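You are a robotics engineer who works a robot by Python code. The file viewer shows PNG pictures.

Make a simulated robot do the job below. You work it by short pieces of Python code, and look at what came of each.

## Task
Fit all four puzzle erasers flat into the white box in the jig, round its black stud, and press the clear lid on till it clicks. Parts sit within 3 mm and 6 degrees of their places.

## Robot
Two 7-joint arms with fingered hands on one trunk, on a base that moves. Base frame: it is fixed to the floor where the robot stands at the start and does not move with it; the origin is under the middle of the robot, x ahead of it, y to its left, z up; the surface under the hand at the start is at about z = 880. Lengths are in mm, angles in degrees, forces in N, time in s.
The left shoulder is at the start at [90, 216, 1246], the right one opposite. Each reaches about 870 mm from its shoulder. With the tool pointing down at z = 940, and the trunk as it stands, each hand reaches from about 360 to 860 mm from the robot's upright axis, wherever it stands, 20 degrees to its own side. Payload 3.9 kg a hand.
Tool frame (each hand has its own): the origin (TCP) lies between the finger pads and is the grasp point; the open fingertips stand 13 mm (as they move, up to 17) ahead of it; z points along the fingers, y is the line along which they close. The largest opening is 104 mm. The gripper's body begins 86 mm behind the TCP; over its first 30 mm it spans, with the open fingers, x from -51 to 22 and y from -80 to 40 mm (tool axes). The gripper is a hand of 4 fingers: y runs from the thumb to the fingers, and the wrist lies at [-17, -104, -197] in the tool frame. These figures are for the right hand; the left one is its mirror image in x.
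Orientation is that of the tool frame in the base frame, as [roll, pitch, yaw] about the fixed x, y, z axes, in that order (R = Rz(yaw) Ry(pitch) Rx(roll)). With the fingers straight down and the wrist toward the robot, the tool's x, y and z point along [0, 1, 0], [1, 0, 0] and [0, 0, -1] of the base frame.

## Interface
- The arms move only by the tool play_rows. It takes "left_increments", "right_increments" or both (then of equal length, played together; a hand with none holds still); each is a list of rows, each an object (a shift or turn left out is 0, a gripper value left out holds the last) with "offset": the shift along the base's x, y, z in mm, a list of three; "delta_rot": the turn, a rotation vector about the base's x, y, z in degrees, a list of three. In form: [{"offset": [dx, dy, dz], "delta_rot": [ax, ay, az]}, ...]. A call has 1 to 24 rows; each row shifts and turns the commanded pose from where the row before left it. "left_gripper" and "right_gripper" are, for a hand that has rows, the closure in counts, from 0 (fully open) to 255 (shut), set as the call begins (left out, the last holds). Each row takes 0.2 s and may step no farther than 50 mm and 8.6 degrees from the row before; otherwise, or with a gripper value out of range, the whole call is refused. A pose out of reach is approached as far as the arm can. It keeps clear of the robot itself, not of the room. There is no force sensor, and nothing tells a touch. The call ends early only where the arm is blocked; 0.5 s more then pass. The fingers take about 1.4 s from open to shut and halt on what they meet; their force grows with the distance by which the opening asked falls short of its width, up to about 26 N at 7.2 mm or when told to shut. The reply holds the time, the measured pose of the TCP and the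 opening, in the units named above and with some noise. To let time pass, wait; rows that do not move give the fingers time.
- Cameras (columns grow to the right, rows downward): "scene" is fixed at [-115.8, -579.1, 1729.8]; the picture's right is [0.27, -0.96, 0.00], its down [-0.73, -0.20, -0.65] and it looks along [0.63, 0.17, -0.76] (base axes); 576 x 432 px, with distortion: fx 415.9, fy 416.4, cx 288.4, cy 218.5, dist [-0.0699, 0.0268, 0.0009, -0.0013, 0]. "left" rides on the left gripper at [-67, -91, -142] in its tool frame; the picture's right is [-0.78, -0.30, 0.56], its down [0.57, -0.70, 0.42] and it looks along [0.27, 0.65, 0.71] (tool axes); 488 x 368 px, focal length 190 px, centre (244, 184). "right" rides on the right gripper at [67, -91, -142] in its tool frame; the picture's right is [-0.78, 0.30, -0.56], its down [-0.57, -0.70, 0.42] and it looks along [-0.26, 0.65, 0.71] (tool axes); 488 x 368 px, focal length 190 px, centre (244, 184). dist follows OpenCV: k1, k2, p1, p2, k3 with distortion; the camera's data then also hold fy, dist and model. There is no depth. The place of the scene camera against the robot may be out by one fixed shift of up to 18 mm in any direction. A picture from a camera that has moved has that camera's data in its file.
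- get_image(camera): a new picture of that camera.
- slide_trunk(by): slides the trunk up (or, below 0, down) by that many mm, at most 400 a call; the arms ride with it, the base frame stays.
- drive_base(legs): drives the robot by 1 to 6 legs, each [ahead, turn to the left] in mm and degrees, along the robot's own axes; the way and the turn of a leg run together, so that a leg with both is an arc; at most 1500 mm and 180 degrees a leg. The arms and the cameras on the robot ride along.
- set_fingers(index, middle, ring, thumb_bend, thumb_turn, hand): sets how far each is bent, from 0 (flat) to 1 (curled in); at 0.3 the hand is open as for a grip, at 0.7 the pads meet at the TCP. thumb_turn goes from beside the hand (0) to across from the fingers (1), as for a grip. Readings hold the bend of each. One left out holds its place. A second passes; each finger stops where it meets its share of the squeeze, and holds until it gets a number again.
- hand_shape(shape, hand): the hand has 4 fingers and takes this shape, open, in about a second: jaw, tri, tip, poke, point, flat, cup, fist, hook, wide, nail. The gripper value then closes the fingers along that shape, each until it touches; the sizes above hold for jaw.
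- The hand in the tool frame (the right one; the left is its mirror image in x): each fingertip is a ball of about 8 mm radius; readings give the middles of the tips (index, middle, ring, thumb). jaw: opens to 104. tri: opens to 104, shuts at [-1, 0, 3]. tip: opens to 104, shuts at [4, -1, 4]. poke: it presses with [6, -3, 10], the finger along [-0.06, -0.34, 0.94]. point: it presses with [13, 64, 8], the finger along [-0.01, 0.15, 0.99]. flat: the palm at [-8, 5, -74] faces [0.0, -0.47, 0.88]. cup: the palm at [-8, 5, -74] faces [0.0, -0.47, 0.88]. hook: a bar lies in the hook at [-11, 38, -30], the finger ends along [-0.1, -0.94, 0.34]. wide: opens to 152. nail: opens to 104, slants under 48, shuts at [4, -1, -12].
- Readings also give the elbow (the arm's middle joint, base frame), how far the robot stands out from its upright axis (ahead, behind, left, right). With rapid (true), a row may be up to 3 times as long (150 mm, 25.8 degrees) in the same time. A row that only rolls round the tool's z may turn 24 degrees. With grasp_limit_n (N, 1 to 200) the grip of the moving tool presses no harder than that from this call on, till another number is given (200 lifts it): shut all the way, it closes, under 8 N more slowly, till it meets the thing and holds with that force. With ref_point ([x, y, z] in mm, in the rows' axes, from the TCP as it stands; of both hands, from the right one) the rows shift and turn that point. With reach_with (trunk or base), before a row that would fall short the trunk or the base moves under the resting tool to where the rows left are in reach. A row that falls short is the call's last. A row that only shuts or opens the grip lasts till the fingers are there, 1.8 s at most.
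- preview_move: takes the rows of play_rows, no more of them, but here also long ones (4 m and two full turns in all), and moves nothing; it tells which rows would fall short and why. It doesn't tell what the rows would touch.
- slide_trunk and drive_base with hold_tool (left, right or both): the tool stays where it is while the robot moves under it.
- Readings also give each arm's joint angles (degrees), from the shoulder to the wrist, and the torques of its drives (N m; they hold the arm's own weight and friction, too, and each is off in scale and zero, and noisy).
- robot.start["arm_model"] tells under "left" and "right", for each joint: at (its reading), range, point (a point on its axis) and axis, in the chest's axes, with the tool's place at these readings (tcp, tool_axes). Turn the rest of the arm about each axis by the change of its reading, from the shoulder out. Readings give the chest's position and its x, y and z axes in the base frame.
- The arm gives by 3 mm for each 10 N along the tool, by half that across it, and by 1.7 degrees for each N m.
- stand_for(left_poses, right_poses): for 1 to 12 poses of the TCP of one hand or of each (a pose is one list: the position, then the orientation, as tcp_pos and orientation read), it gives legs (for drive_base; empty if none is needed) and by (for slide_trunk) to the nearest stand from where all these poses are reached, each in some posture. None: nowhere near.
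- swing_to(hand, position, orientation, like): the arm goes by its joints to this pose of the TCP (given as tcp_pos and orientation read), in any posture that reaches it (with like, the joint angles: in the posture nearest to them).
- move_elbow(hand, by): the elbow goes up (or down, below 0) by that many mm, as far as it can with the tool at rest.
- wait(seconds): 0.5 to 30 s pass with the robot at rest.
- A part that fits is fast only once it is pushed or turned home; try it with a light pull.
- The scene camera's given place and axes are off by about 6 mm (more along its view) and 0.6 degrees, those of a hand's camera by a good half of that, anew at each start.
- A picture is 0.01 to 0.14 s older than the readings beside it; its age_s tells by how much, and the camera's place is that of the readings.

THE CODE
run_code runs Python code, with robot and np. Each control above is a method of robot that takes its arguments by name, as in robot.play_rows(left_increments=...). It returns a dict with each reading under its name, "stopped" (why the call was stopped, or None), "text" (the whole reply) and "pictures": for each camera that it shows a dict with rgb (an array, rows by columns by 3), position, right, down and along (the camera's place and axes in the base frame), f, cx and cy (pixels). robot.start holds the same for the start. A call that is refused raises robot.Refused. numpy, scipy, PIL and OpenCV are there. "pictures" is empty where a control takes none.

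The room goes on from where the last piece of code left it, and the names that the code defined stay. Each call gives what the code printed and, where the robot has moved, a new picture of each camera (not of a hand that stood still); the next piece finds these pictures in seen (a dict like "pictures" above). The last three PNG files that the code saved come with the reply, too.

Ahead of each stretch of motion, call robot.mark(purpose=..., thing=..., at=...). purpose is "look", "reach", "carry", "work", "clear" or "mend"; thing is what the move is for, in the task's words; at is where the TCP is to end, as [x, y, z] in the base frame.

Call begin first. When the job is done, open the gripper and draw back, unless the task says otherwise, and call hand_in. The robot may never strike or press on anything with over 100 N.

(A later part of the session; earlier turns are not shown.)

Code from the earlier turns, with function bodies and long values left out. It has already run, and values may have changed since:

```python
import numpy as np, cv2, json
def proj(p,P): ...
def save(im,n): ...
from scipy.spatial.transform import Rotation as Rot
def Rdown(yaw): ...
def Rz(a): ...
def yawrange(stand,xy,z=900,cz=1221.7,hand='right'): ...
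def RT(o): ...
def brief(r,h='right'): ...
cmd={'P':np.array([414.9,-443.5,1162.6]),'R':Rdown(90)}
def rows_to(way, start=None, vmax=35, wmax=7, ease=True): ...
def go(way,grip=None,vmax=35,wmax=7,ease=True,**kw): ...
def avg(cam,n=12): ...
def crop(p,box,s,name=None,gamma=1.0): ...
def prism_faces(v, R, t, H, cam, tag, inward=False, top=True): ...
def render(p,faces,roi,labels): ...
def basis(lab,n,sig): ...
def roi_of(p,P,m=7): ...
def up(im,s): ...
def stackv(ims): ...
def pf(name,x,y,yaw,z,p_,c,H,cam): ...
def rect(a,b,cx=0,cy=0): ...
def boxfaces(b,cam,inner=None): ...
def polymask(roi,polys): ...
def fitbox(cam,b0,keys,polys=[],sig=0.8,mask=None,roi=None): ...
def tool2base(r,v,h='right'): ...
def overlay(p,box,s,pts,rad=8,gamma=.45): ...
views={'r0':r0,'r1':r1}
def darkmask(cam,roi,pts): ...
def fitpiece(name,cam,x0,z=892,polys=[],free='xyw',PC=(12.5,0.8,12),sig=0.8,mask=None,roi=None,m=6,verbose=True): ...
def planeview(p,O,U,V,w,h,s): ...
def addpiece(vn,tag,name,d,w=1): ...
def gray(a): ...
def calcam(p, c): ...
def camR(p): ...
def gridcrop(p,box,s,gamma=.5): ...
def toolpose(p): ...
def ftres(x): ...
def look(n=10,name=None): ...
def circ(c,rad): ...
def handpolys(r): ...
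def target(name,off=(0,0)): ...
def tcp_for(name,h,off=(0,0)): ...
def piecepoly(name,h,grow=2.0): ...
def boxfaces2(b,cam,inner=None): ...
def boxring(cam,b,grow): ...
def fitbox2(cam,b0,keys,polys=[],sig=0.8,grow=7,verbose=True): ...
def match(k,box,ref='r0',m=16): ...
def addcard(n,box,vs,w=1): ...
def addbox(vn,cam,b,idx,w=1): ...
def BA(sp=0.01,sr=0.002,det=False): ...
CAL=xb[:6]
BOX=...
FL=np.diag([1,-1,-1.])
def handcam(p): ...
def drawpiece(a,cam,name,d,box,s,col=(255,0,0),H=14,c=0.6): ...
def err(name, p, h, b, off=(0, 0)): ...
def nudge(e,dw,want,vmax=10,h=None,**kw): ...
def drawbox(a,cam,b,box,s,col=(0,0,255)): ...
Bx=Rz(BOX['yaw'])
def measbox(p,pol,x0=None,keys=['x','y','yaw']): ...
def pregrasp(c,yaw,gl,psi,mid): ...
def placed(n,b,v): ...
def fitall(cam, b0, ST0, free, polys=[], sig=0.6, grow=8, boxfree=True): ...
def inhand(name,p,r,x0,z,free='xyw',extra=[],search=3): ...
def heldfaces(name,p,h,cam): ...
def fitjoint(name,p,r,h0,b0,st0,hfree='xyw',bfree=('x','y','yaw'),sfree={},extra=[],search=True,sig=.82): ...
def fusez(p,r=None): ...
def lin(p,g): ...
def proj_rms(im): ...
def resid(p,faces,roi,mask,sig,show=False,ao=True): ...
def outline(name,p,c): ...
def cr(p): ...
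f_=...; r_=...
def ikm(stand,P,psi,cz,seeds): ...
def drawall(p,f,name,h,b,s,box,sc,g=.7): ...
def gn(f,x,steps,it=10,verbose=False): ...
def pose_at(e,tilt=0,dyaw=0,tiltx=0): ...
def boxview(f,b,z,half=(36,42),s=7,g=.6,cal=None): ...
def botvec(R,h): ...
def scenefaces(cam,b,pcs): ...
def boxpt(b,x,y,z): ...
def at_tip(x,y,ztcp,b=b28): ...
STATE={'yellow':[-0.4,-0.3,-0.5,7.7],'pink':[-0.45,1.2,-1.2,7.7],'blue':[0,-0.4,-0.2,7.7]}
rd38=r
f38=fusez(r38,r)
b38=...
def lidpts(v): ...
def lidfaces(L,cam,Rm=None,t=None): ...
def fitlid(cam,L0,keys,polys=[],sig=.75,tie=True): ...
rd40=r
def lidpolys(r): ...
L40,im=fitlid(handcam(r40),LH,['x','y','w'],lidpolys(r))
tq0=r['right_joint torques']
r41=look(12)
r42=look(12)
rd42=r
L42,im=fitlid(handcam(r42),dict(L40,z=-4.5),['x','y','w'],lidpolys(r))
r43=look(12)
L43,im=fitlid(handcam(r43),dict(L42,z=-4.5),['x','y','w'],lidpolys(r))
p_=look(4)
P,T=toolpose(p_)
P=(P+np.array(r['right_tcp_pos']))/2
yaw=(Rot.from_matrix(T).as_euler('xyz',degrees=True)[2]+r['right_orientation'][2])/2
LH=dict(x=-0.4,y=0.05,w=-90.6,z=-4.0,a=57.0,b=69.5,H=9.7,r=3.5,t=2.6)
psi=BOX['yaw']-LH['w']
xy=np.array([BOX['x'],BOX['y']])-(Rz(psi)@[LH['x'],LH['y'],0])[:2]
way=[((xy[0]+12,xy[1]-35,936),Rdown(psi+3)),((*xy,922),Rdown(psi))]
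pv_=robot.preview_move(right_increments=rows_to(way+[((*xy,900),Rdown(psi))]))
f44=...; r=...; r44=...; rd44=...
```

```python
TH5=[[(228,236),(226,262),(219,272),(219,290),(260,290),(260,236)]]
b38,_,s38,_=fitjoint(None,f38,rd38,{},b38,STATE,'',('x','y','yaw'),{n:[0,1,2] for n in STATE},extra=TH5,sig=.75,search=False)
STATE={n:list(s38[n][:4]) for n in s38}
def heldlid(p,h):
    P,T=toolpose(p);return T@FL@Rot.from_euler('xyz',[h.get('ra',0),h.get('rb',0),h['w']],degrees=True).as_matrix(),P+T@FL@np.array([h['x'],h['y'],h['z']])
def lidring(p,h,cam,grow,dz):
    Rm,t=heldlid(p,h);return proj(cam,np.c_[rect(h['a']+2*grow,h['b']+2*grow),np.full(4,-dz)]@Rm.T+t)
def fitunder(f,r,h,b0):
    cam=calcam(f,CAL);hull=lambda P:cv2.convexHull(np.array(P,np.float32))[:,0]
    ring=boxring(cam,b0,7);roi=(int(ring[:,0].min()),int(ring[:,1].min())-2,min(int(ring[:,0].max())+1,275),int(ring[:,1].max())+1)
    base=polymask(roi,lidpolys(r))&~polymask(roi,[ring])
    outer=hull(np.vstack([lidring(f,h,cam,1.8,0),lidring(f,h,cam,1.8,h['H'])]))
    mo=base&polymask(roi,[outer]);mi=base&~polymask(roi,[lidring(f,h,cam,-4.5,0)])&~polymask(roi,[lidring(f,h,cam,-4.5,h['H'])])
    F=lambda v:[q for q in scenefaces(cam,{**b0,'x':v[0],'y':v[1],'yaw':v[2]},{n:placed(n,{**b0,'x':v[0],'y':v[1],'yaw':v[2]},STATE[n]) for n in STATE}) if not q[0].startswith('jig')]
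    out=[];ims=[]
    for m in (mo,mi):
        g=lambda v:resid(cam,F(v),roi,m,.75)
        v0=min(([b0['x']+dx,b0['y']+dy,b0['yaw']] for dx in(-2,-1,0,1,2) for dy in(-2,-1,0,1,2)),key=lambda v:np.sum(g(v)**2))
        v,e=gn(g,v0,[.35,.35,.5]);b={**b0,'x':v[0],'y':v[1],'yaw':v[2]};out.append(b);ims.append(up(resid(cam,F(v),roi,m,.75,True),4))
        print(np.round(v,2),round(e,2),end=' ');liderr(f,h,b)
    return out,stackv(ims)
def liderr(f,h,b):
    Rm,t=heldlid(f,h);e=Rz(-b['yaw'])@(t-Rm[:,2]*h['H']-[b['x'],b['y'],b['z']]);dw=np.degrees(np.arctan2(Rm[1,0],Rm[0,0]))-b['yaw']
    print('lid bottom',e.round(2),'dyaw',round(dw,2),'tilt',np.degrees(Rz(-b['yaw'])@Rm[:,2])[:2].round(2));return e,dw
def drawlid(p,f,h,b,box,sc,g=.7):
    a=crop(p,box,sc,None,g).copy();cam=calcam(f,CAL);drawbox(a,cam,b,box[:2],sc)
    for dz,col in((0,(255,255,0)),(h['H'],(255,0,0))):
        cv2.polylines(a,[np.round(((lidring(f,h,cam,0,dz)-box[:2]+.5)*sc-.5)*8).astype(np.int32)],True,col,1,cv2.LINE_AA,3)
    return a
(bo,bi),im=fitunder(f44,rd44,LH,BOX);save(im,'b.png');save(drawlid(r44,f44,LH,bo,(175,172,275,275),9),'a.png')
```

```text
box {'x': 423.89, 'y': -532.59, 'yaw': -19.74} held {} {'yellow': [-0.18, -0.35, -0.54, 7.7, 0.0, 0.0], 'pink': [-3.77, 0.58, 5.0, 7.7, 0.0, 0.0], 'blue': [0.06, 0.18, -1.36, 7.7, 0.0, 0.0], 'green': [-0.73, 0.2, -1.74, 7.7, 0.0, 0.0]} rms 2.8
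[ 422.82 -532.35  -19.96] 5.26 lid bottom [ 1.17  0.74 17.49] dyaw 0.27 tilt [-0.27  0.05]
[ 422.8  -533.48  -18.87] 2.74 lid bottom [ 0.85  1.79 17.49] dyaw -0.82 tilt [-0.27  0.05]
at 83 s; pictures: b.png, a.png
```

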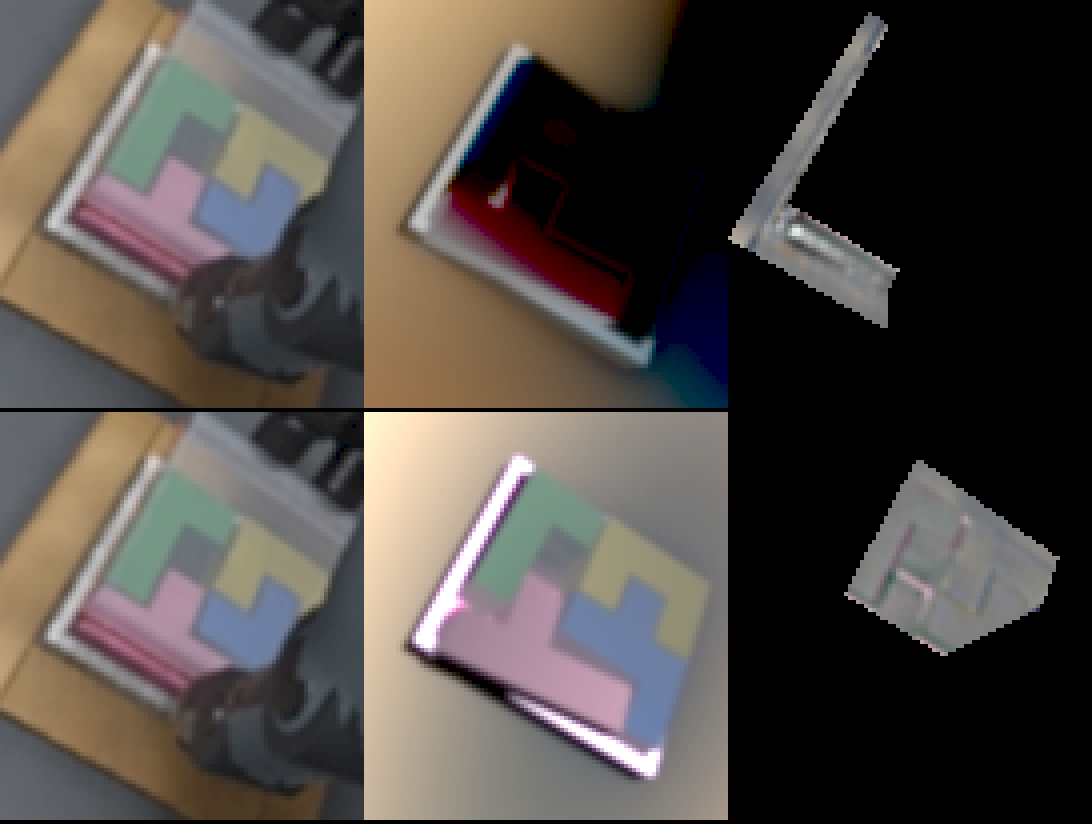

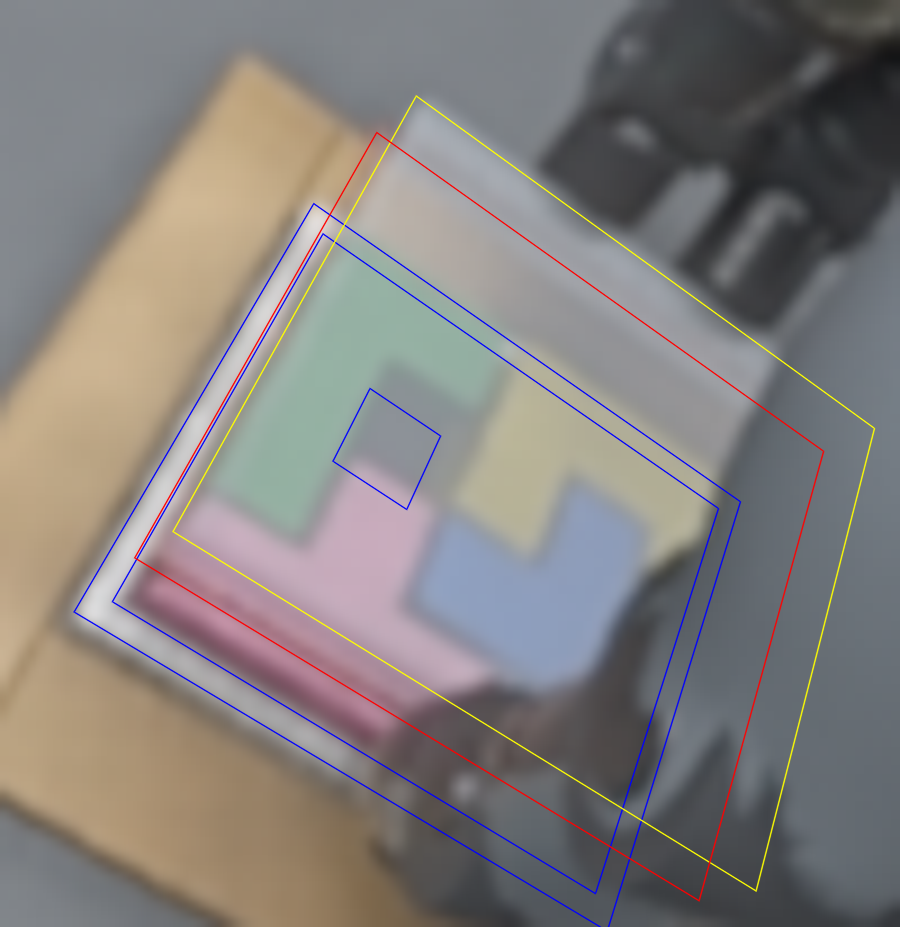

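```python
STATE={'yellow':[-0.25,-0.4,-0.5,7.7],'pink':[-0.3,-0.15,-0.5,7.7],'blue':[0,-0.4,-0.3,7.7],'green':[-0.4,-0.2,0,7.7]}
(bo,bi),im=fitunder(f44,rd44,LH,BOX)
eo,dwo=liderr(f44,LH,bo);ei,dwi=liderr(f44,LH,bi);e=(eo+ei)/2;dw=(dwo+dwi)/2
r=go([(cmd['P']+Bx@(np.array([-0.1,-0.2,9.3])-e),Rz(-dw)@cmd['R'])],vmax=4,ease=False)
r45=look(14,'r45');rd45=r;f45=fusez(r45,r)
(bo,bi),im=fitunder(f45,rd45,LH,BOX);save(im,'b.png');save(drawlid(r45,f45,LH,bo,(175,172,275,275),9),'a.png')
```

```text
[ 422.75 -532.24  -19.84] 3.93 lid bottom [ 1.29  0.66 17.49] dyaw 0.14 tilt [-0.27  0.05]
[ 422.54 -532.55  -19.38] 1.72 lid bottom [ 1.38  1.01 17.49] dyaw -0.32 tilt [-0.27  0.05]
lid bottom [ 1.29  0.66 17.49] dyaw 0.14 tilt [-0.27  0.05]
lid bottom [ 1.38  1.01 17.49] dyaw -0.32 tilt [-0.27  0.05]
t 84.2 stopped None pos [422.1, -533.4, 913.7] ori [179.9, -0.1, 70.9] open 52.1 tips [[9.4, 34.5, 4.3], [-10.7, 34.0, 3.6], [-29.4, -4.8, -63.8], [0.3, -36.0, 2.8]] elbow [194.3, -403.9, 1417.0] q [-30.1, 146.1, -23.4, 120.3, 158.5, 13.5, -8.6] chest [24.6, -1.2, 1217.0]
tool [ 423.45 -533.61  912.57] [179.94  -0.11  70.91] cmd [ 421.48 -533.12  913.81]
[ 422.74 -532.25  -20.16] 4.09 lid bottom [ 1.11 -1.4   9.33] dyaw 0.47 tilt [-0.06 -0.11]
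[ 422.31 -532.55  -19.36] 1.77 lid bottom [ 1.4  -0.99  9.33] dyaw -0.33 tilt [-0.06 -0.11]
at 84 s; pictures: scene, right, b.png, a.png
```

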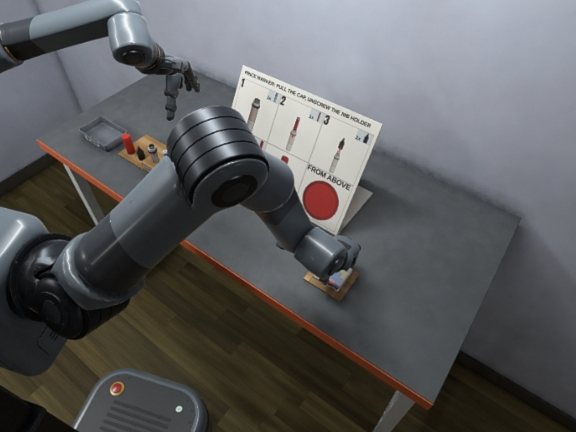

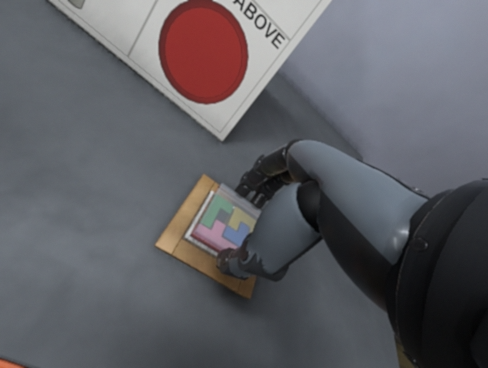

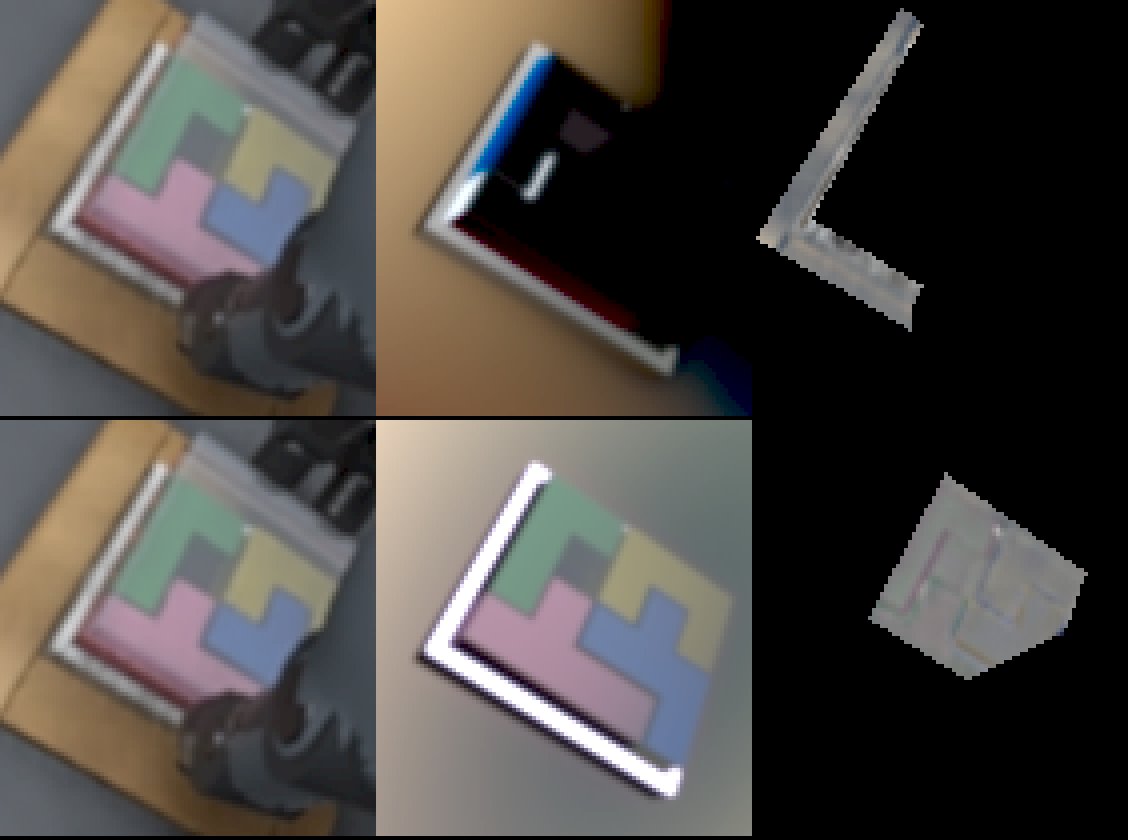

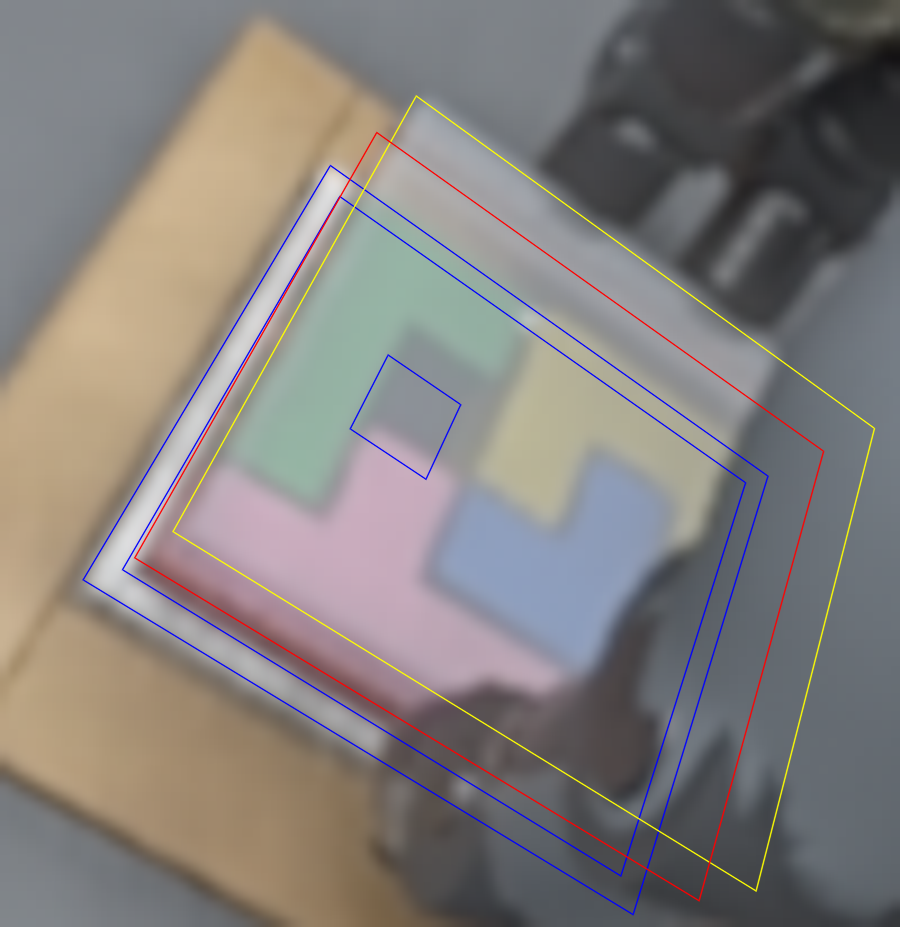

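```python
def measlid(nm=None):
    global r_,f_,bo,bi
    r_=look(12,nm);f_=fusez(r_,r)
    (bo,bi),im=fitunder(f_,r,LH,BOX)
    import io,contextlib
    with contextlib.redirect_stdout(io.StringIO()): eo,dwo=liderr(f_,LH,bo);ei,dwi=liderr(f_,LH,bi)
    save(drawlid(r_,f_,LH,bo,(175,172,275,275),9),'a.png');return (eo+ei)/2,(dwo+dwi)/2
e=np.array([1.25,-1.2,9.33])
r=go([(cmd['P']+Bx@(np.array([-0.15,-0.35,9.2])-e),cmd['R'])],vmax=1.0,ease=False)
e,dw=measlid('r46');print(e,dw)
```

```text
t 85.0 stopped None pos [420.3, -531.5, 914.0] ori [179.9, -0.1, 70.9] open 52.1 tips [[9.4, 34.5, 4.3], [-10.7, 34.0, 3.6], [-29.4, -4.8, -63.8], [0.3, -36.0, 2.8]] elbow [191.2, -403.0, 1419.6] q [-29.9, 146.0, -23.5, 120.7, 159.1, 13.8, -9.2] chest [24.7, -1.0, 1217.4]
tool [ 421.58 -532.84  912.42] [179.99  -0.09  70.89] cmd [ 420.46 -531.84  913.68]
[ 422.94 -533.05  -19.99] 3.26 lid bottom [-1.39 -0.65  9.31] dyaw 0.27 tilt [-0.01 -0.09]
[ 422.7  -533.73  -19.15] 1.46 lid bottom [-1.4   0.09  9.31] dyaw -0.56 tilt [-0.01 -0.09]
[-1.39302788 -0.27879257  9.31454477] -0.1431704572184156
at 85 s; pictures: scene, a.png
```

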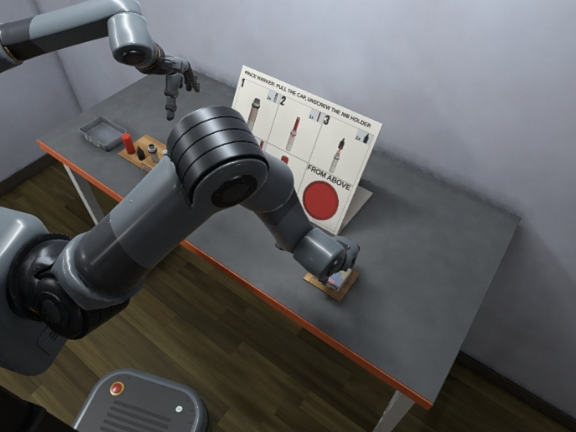

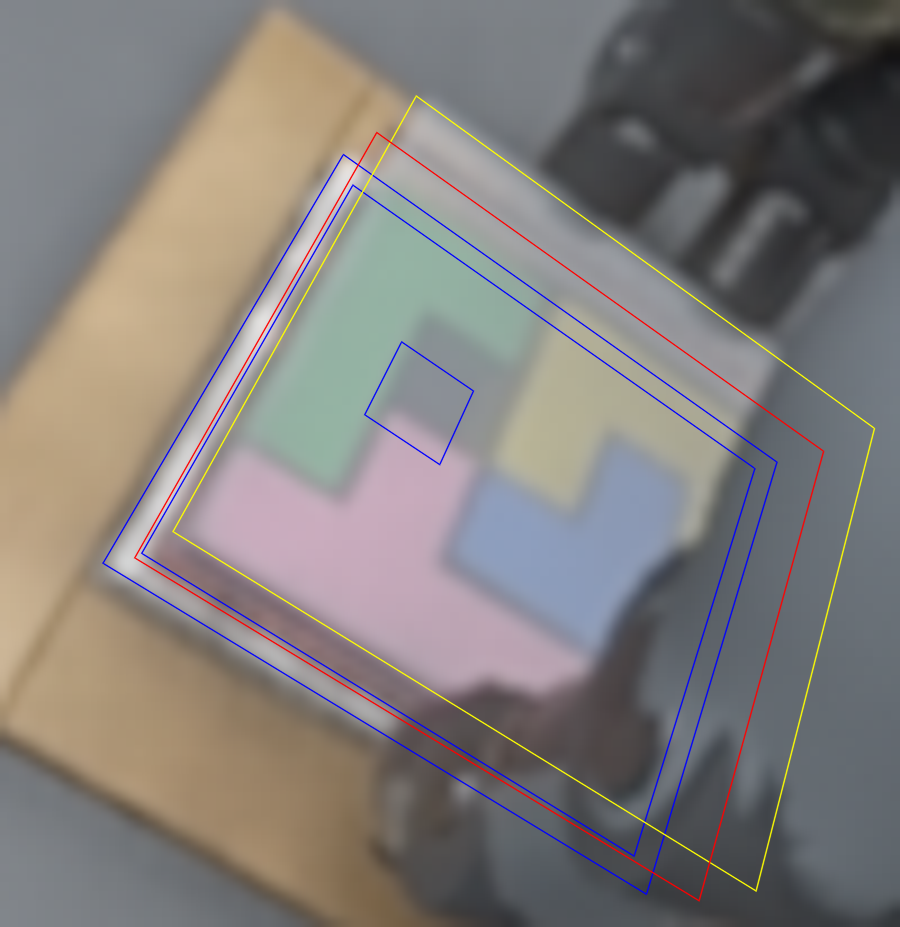

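```python
r=go([(cmd['P']+Bx@[0.5,0,-1.4],cmd['R'])],vmax=0.8,ease=False)
e,dw=measlid('r47');print(e,dw)
```

```text
t 85.6 stopped None pos [420.6, -531.7, 913.7] ori [179.9, -0.1, 70.9] open 52.1 tips [[9.4, 34.5, 4.3], [-10.7, 34.0, 3.6], [-29.4, -4.8, -63.8], [0.3, -36.0, 2.8]] elbow [194.7, -403.2, 1419.2] q [-30.1, 146.0, -23.4, 120.6, 159.0, 13.8, -9.2] chest [24.6, -1.0, 1217.4]
tool [ 421.94 -533.07  912.06] [179.97  -0.07  70.91] cmd [ 420.93 -532.01  912.28]
[ 423.01 -532.99  -19.66] 3.36 lid bottom [-1.02 -0.82  8.66] dyaw -0.03 tilt [-0.03 -0.07]
[ 422.64 -533.54  -19.09] 1.53 lid bottom [-0.86 -0.17  8.66] dyaw -0.6 tilt [-0.03 -0.07]
[-0.93689599 -0.49364876  8.66338308] -0.318735398920591
at 86 s; pictures: scene, a.png
```

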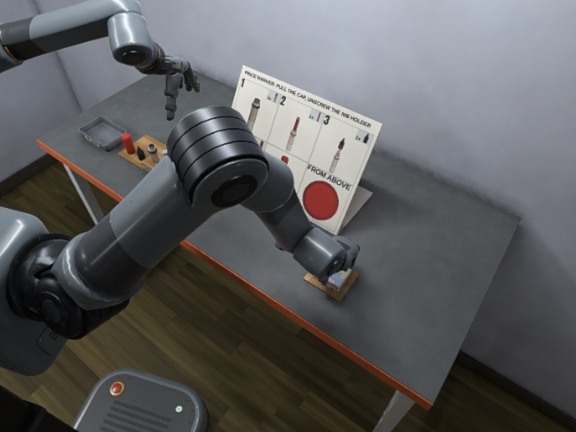

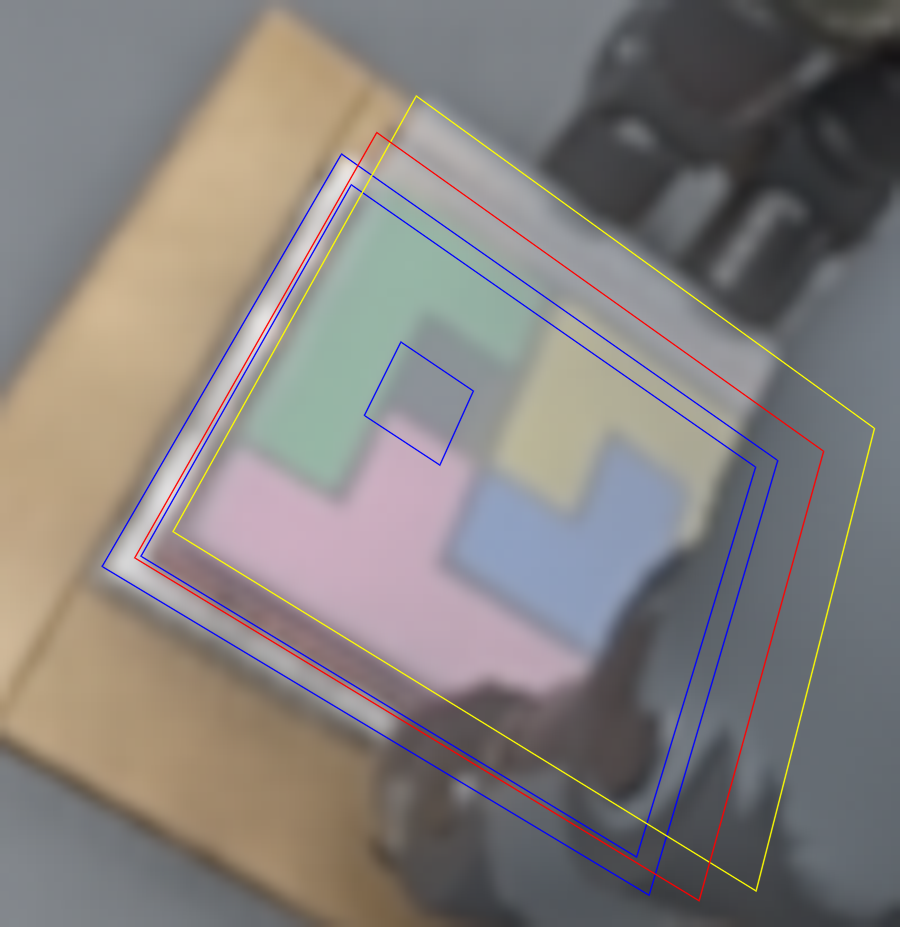

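```python
r=go([(cmd['P']+Bx@[0.3,0.1,-1.2],cmd['R']),(cmd['P']+Bx@[0.2,0.2,-3.6],cmd['R'])],vmax=1.2,ease=False)
e,dw=measlid('r48');print(e,dw,r['right_joint torques'])
```

```text
t 86.7 stopped None pos [422.7, -531.9, 908.5] ori [179.9, -0.1, 70.9] open 52.1 tips [[9.4, 34.5, 4.3], [-10.7, 34.0, 3.6], [-29.4, -4.8, -63.8], [0.3, -36.0, 2.8]] elbow [195.0, -408.8, 1415.8] q [-31.2, 145.6, -22.6, 120.2, 159.1, 14.1, -9.4] chest [24.7, -1.1, 1217.4]
tool [ 422.1  -532.41  907.94] [179.96  -0.03  70.89] cmd [ 421.18 -531.89  908.68]
[ 422.88 -531.55  -20.71] 3.31 lid bottom [-0.46 -1.47  4.37] dyaw 1.0 tilt [-0.04 -0.03]
[ 422.44 -532.4   -19.03] 1.43 lid bottom [-0.36 -0.51  4.37] dyaw -0.68 tilt [-0.04 -0.03]
[-0.40832462 -0.99349584  4.3719269 ] 0.15919691397667357 [8.57, 6.68, 2.98, -3.98, -0.35, 0.87, 0.08]
at 87 s; pictures: scene, right, a.png
```

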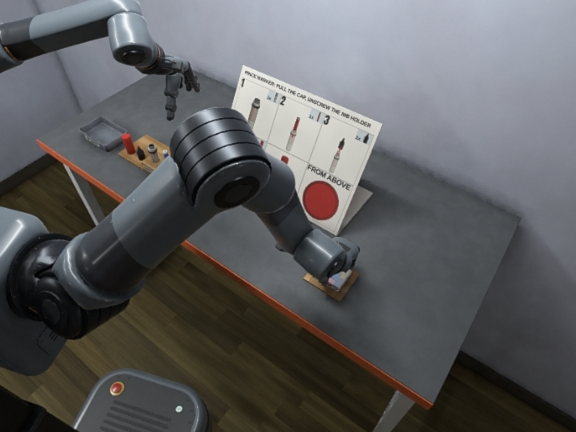

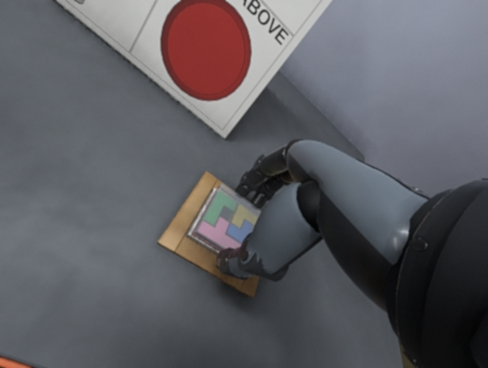

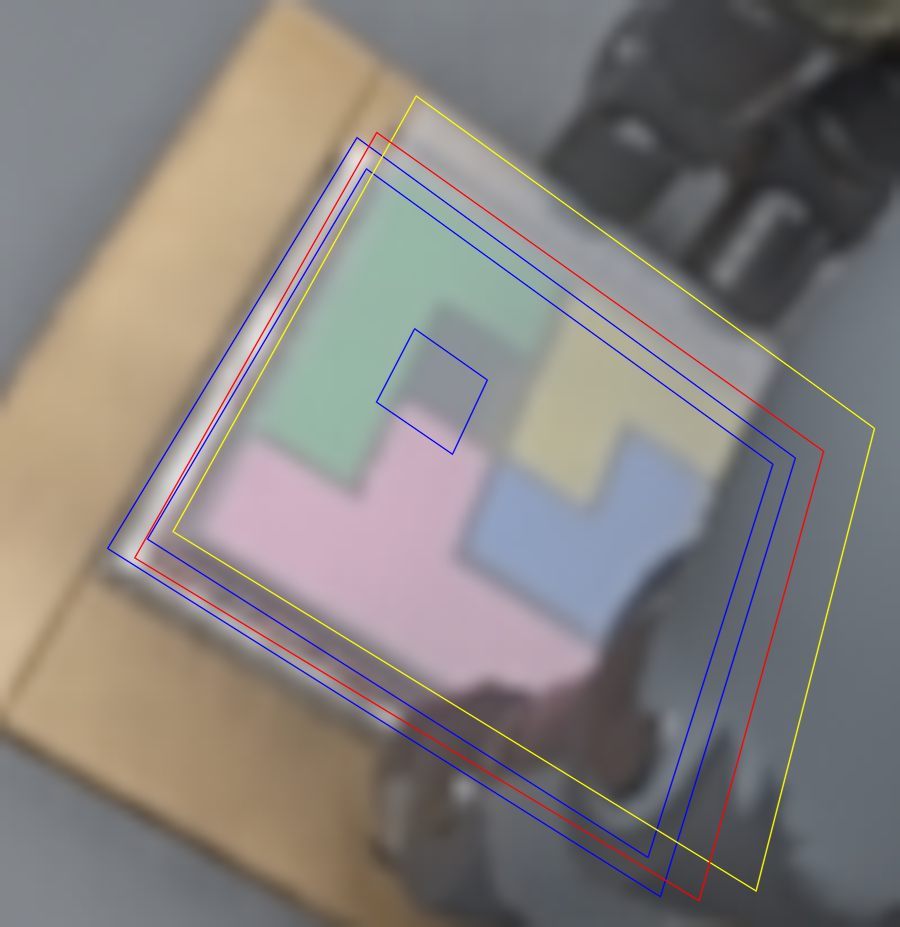

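```python
r=go([(cmd['P']+Bx@[0.2,0.7,-2.0],cmd['R']),(cmd['P']+Bx@[0.2,0.7,-5.0],cmd['R'])],vmax=1.5,ease=False)
e,dw=measlid('r49');print(e,dw,r['right_joint torques']);r49=r_;f49=f_;rd49=r
save(np.hstack([crop(p,(178,175,258,265),8,None,.7) for p in (views['r48'],r49)]),'b.png')
```

```text
t 87.7 stopped None pos [423.0, -530.1, 905.8] ori [179.8, -0.1, 70.9] open 52.1 tips [[9.4, 34.5, 4.3], [-10.7, 34.0, 3.6], [-29.9, -3.7, -64.7], [0.3, -36.0, 2.8]] elbow [198.3, -410.0, 1411.1] q [-33.0, 145.6, -21.2, 119.5, 159.5, 14.6, -9.5] chest [24.1, -0.5, 1217.4]
tool [ 424.96 -530.8   904.23] [179.87  -0.07  70.96] cmd [ 421.61 -531.3   903.68]
[ 424.58 -530.54  -20.54] 2.57 lid bottom [ 0.44 -0.5   0.58] dyaw 0.9 tilt [-0.13 -0.07]
[ 424.15 -531.31  -19.38] 1.76 lid bottom [0.58 0.36 0.58] dyaw -0.26 tilt [-0.13 -0.07]
[ 0.51092909 -0.06575604  0.57936501] 0.32232429451071454 [7.45, 5.66, 2.11, -3.13, -0.25, 0.48, 0.02]
at 88 s; pictures: scene, right, a.png, b.png
```

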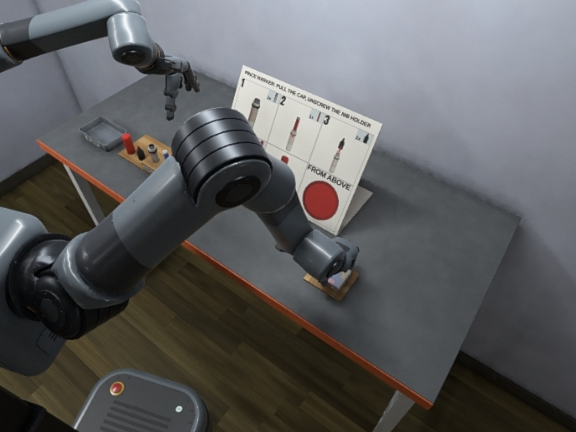

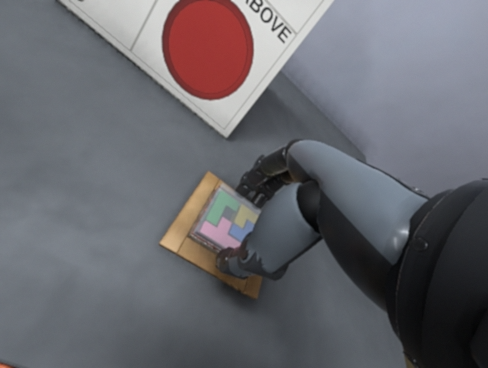

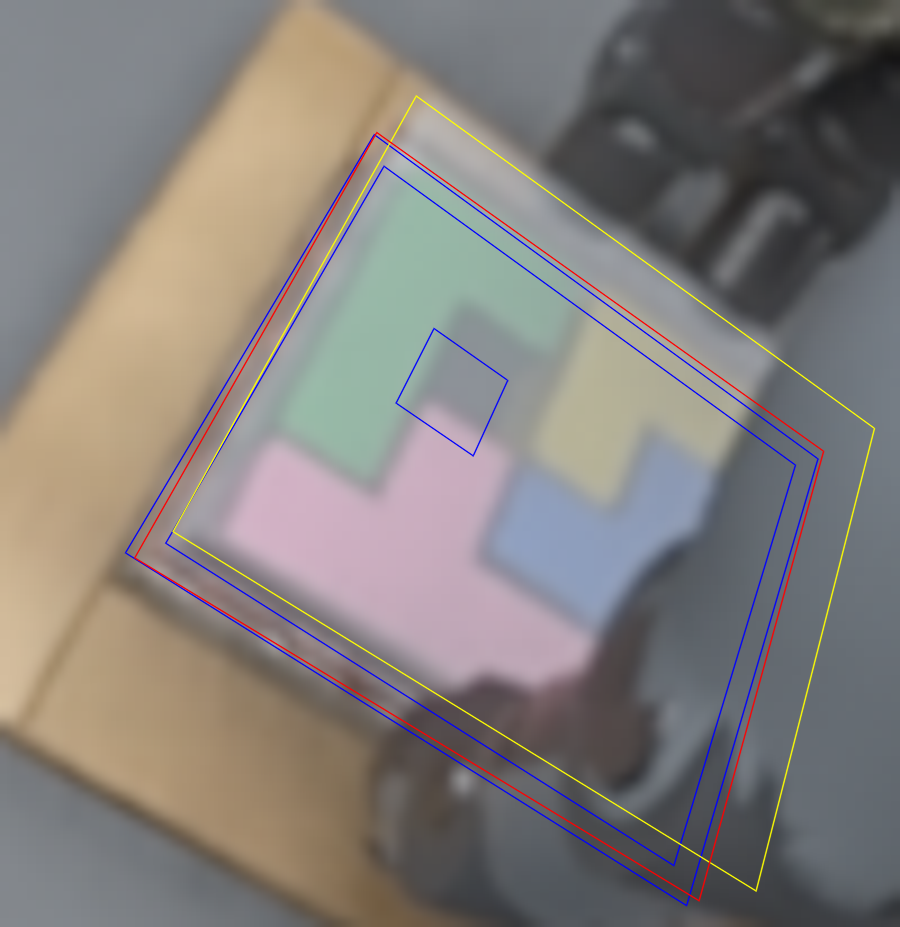

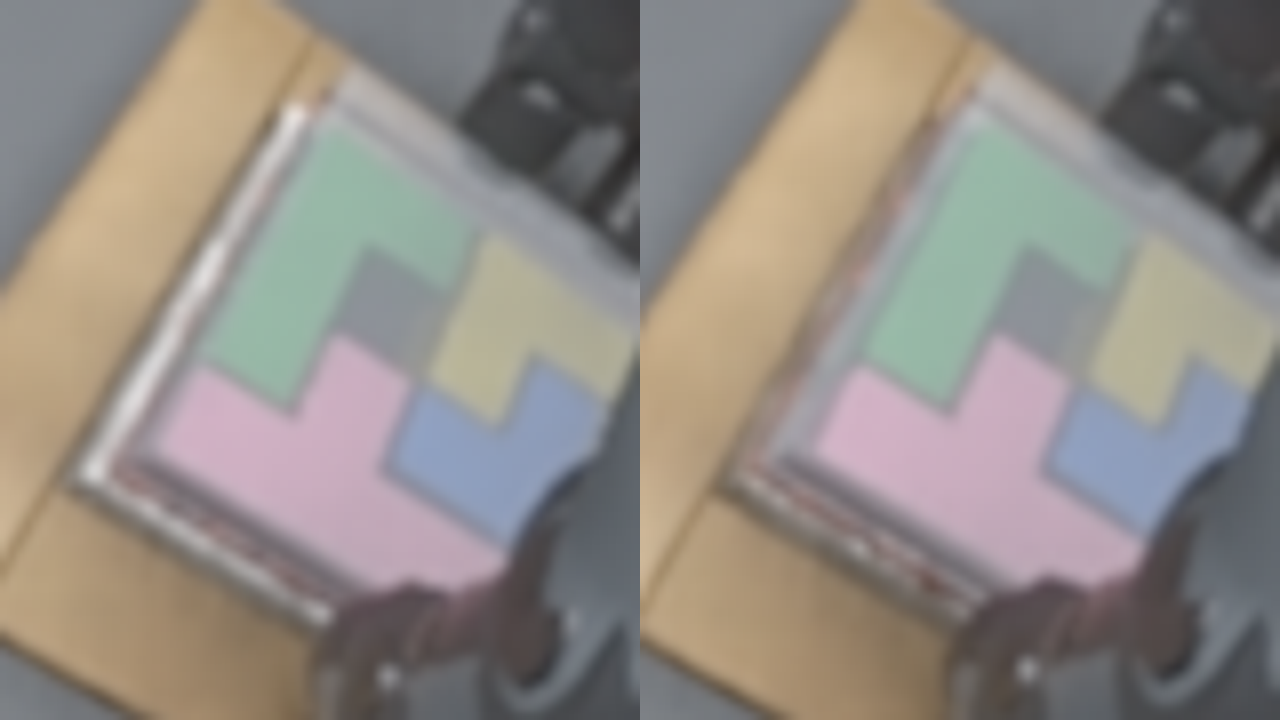

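```python
robot.mark(purpose='clear',thing='clear lid',at=[float(cmd['P'][0]),float(cmd['P'][1]),924])
r=robot.play_rows(right_increments=[{'offset':[0,0,0]}],right_gripper=90);brief(r)
r50=look(12,'r50');rd50=r
Pl=cmd['P']+Bx@[-0.3,0,0]    # command that has the TCP over the lid's middle
Pp=Pl-cmd['R']@np.array([6,-3,0.]);Pp[2]=924
r=go([(cmd['P']+[0,0,16],cmd['R']),(Pp,cmd['R'])],vmax=8,ease=False)
robot.mark(purpose='reach',thing='clear lid',at=[float(Pp[0]),float(Pp[1]),911])
r=robot.hand_shape(shape='poke',hand='right');brief(r)
r51=look(14,'r51');rd51=r
save(np.hstack([crop(p,(170,170,270,290),6,None,.7) for p in (r50,r51)]),'b.png')
```

```text
t 89.1 stopped None pos [423.2, -531.3, 902.9] ori [179.9, -0.1, 70.9] open 67.7 tips [[11.0, 41.5, 4.2], [-10.5, 41.3, 4.1], [-30.0, -7.5, -55.2], [0.8, -43.3, 2.6]] elbow [199.6, -407.6, 1411.0] q [-33.3, 145.4, -21.0, 119.4, 159.5, 14.7, -9.5] chest [24.6, -1.1, 1217.3]
tool [ 426.03 -531.41  902.85] [179.85  -0.16  70.87] cmd [ 421.61 -531.3   903.68]
t 90.1 stopped None pos [424.8, -538.6, 924.0] ori [179.9, -0.2, 70.9] open 68.3 tips [[11.0, 41.5, 4.2], [-10.5, 41.3, 4.1], [-30.0, -7.5, -55.2], [0.8, -43.3, 2.6]] elbow [188.9, -405.4, 1424.0] q [-26.6, 146.0, -25.8, 120.4, 157.4, 11.6, -8.2] chest [23.8, -0.7, 1216.5]
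t 91.7 stopped None pos [424.5, -538.2, 924.1] ori [179.9, -0.1, 70.9] open 0.1 tips [[7.1, -0.6, 2.2], [-11.0, -2.5, -41.7], [-30.1, -7.5, -47.6], [16.7, 1.6, -34.4]] elbow [188.9, -405.4, 1424.0] q [-26.7, 146.0, -25.8, 120.5, 157.4, 11.6, -8.2] chest [23.7, -0.2, 1216.6]
tool [ 422.43 -539.68  924.24] [179.93  -0.14  70.88] cmd [ 422.18 -537.86  924.  ]
at 92 s; pictures: scene, right, b.png
```

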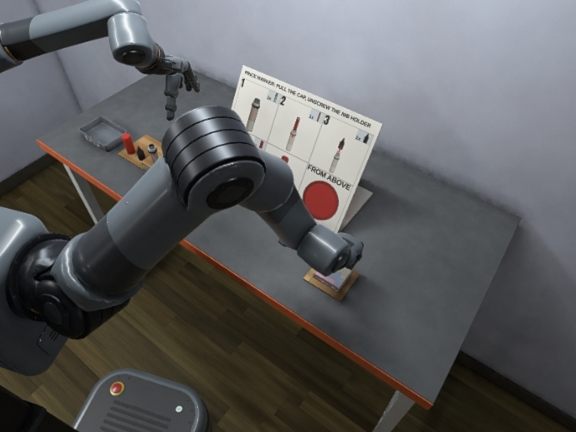

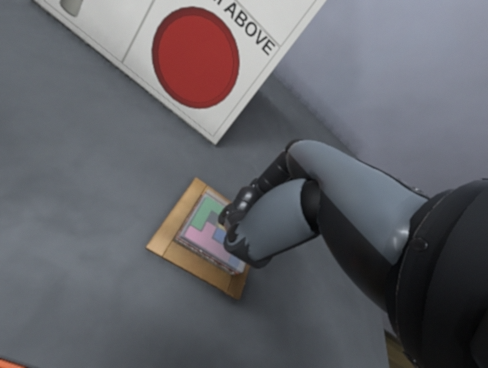

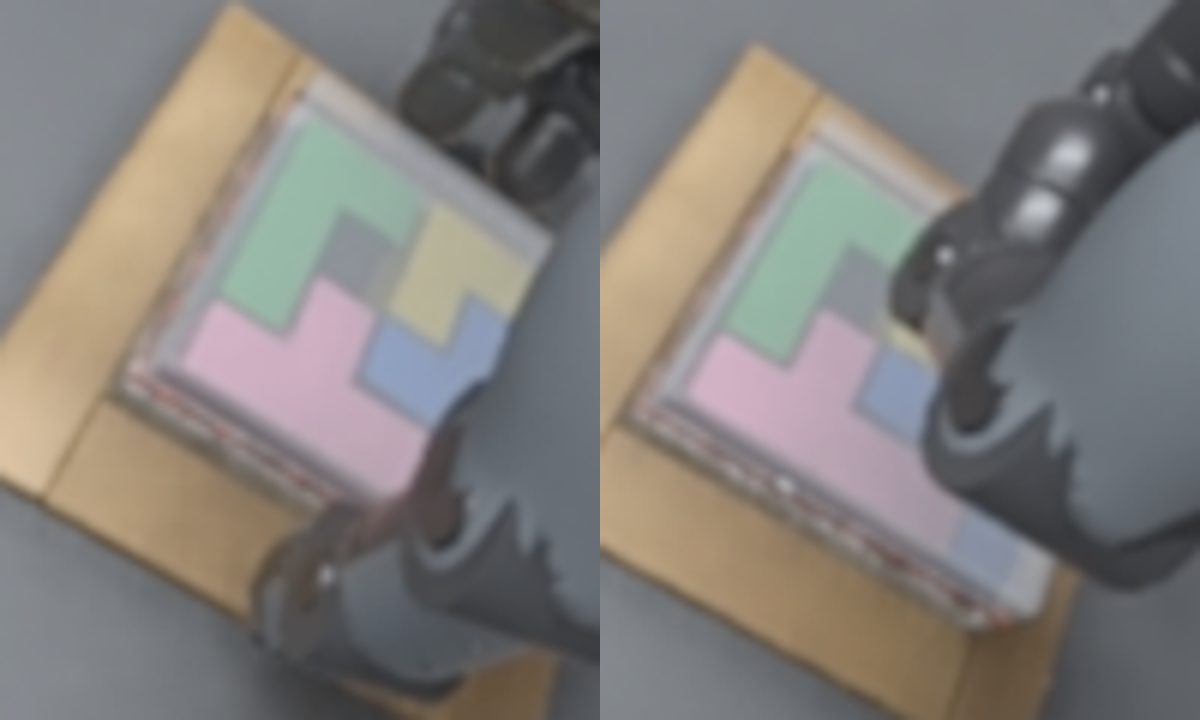

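```python
POKE=[[(217,215),(222,205),(238,186),(262,160),(300,140),(300,280),(255,272),(240,262),(223,250),(222,230)]]
def fitpcs(f,polys,b0=BOX):
    cam=calcam(f,CAL);ring=boxring(cam,{**b0,'z':b0['z']+9.2},-6.5);roi=(int(ring[:,0].min())-3,int(ring[:,1].min())-3,int(ring[:,0].max())+4,int(ring[:,1].max())+4)
    m=polymask(roi,polys)&~polymask(roi,[ring])
    mk=lambda v:{**b0,'x':v[0],'y':v[1]}
    F=lambda v:[q for q in scenefaces(cam,mk(v),{n:placed(n,mk(v),STATE[n]) for n in STATE}) if not q[0].startswith('jig')]
    g=lambda v:resid(cam,F(v),roi,m,.75)
    v0=min(([b0['x']+dx,b0['y']+dy] for dx in range(-3,4) for dy in range(-3,4)),key=lambda v:np.sum(g(v)**2))
    v,e=gn(g,v0,[.35,.35]);print('box by pieces',v.round(2),round(e,2));return mk(v)
f51=fusez(r51,rd51);b51=fitpcs(f51,POKE)
f50={**r50,'position':r50['position']+[0,0,.3]};b50=fitpcs(f50,lidpolys(rd50))
def bv(f,b,z,**k):
    im=boxview(f,b,z,half=(42,48),s=7,g=.9,**k)
    cv2.rectangle(im,(int((48-34.7)*7),int((42-28.45)*7)),(int((48+34.7)*7),int((42+28.45)*7)),(0,0,255),1);return im
save(np.vstack([np.hstack([bv(f51,b51,0),bv(f51,b51,10)]),np.hstack([bv(f50,b50,0),bv(f50,b50,10)])]),'a.png')
sc10=avg('scene',20);crop(sc10,(300,245,365,305),14,'b.png',.7)
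P,T=toolpose(f51);print('press point',Rz(-b51['yaw'])@(P+T@[6.3,-2,10]-[b51['x'],b51['y'],b51['z']]))
```

```text
box by pieces [ 421.2  -533.51] 1.45
box by pieces [ 425.2  -531.93] 1.5
press point [ 1.17768365  0.9120051  23.88533577]
at 92 s; pictures: a.png, b.png
```

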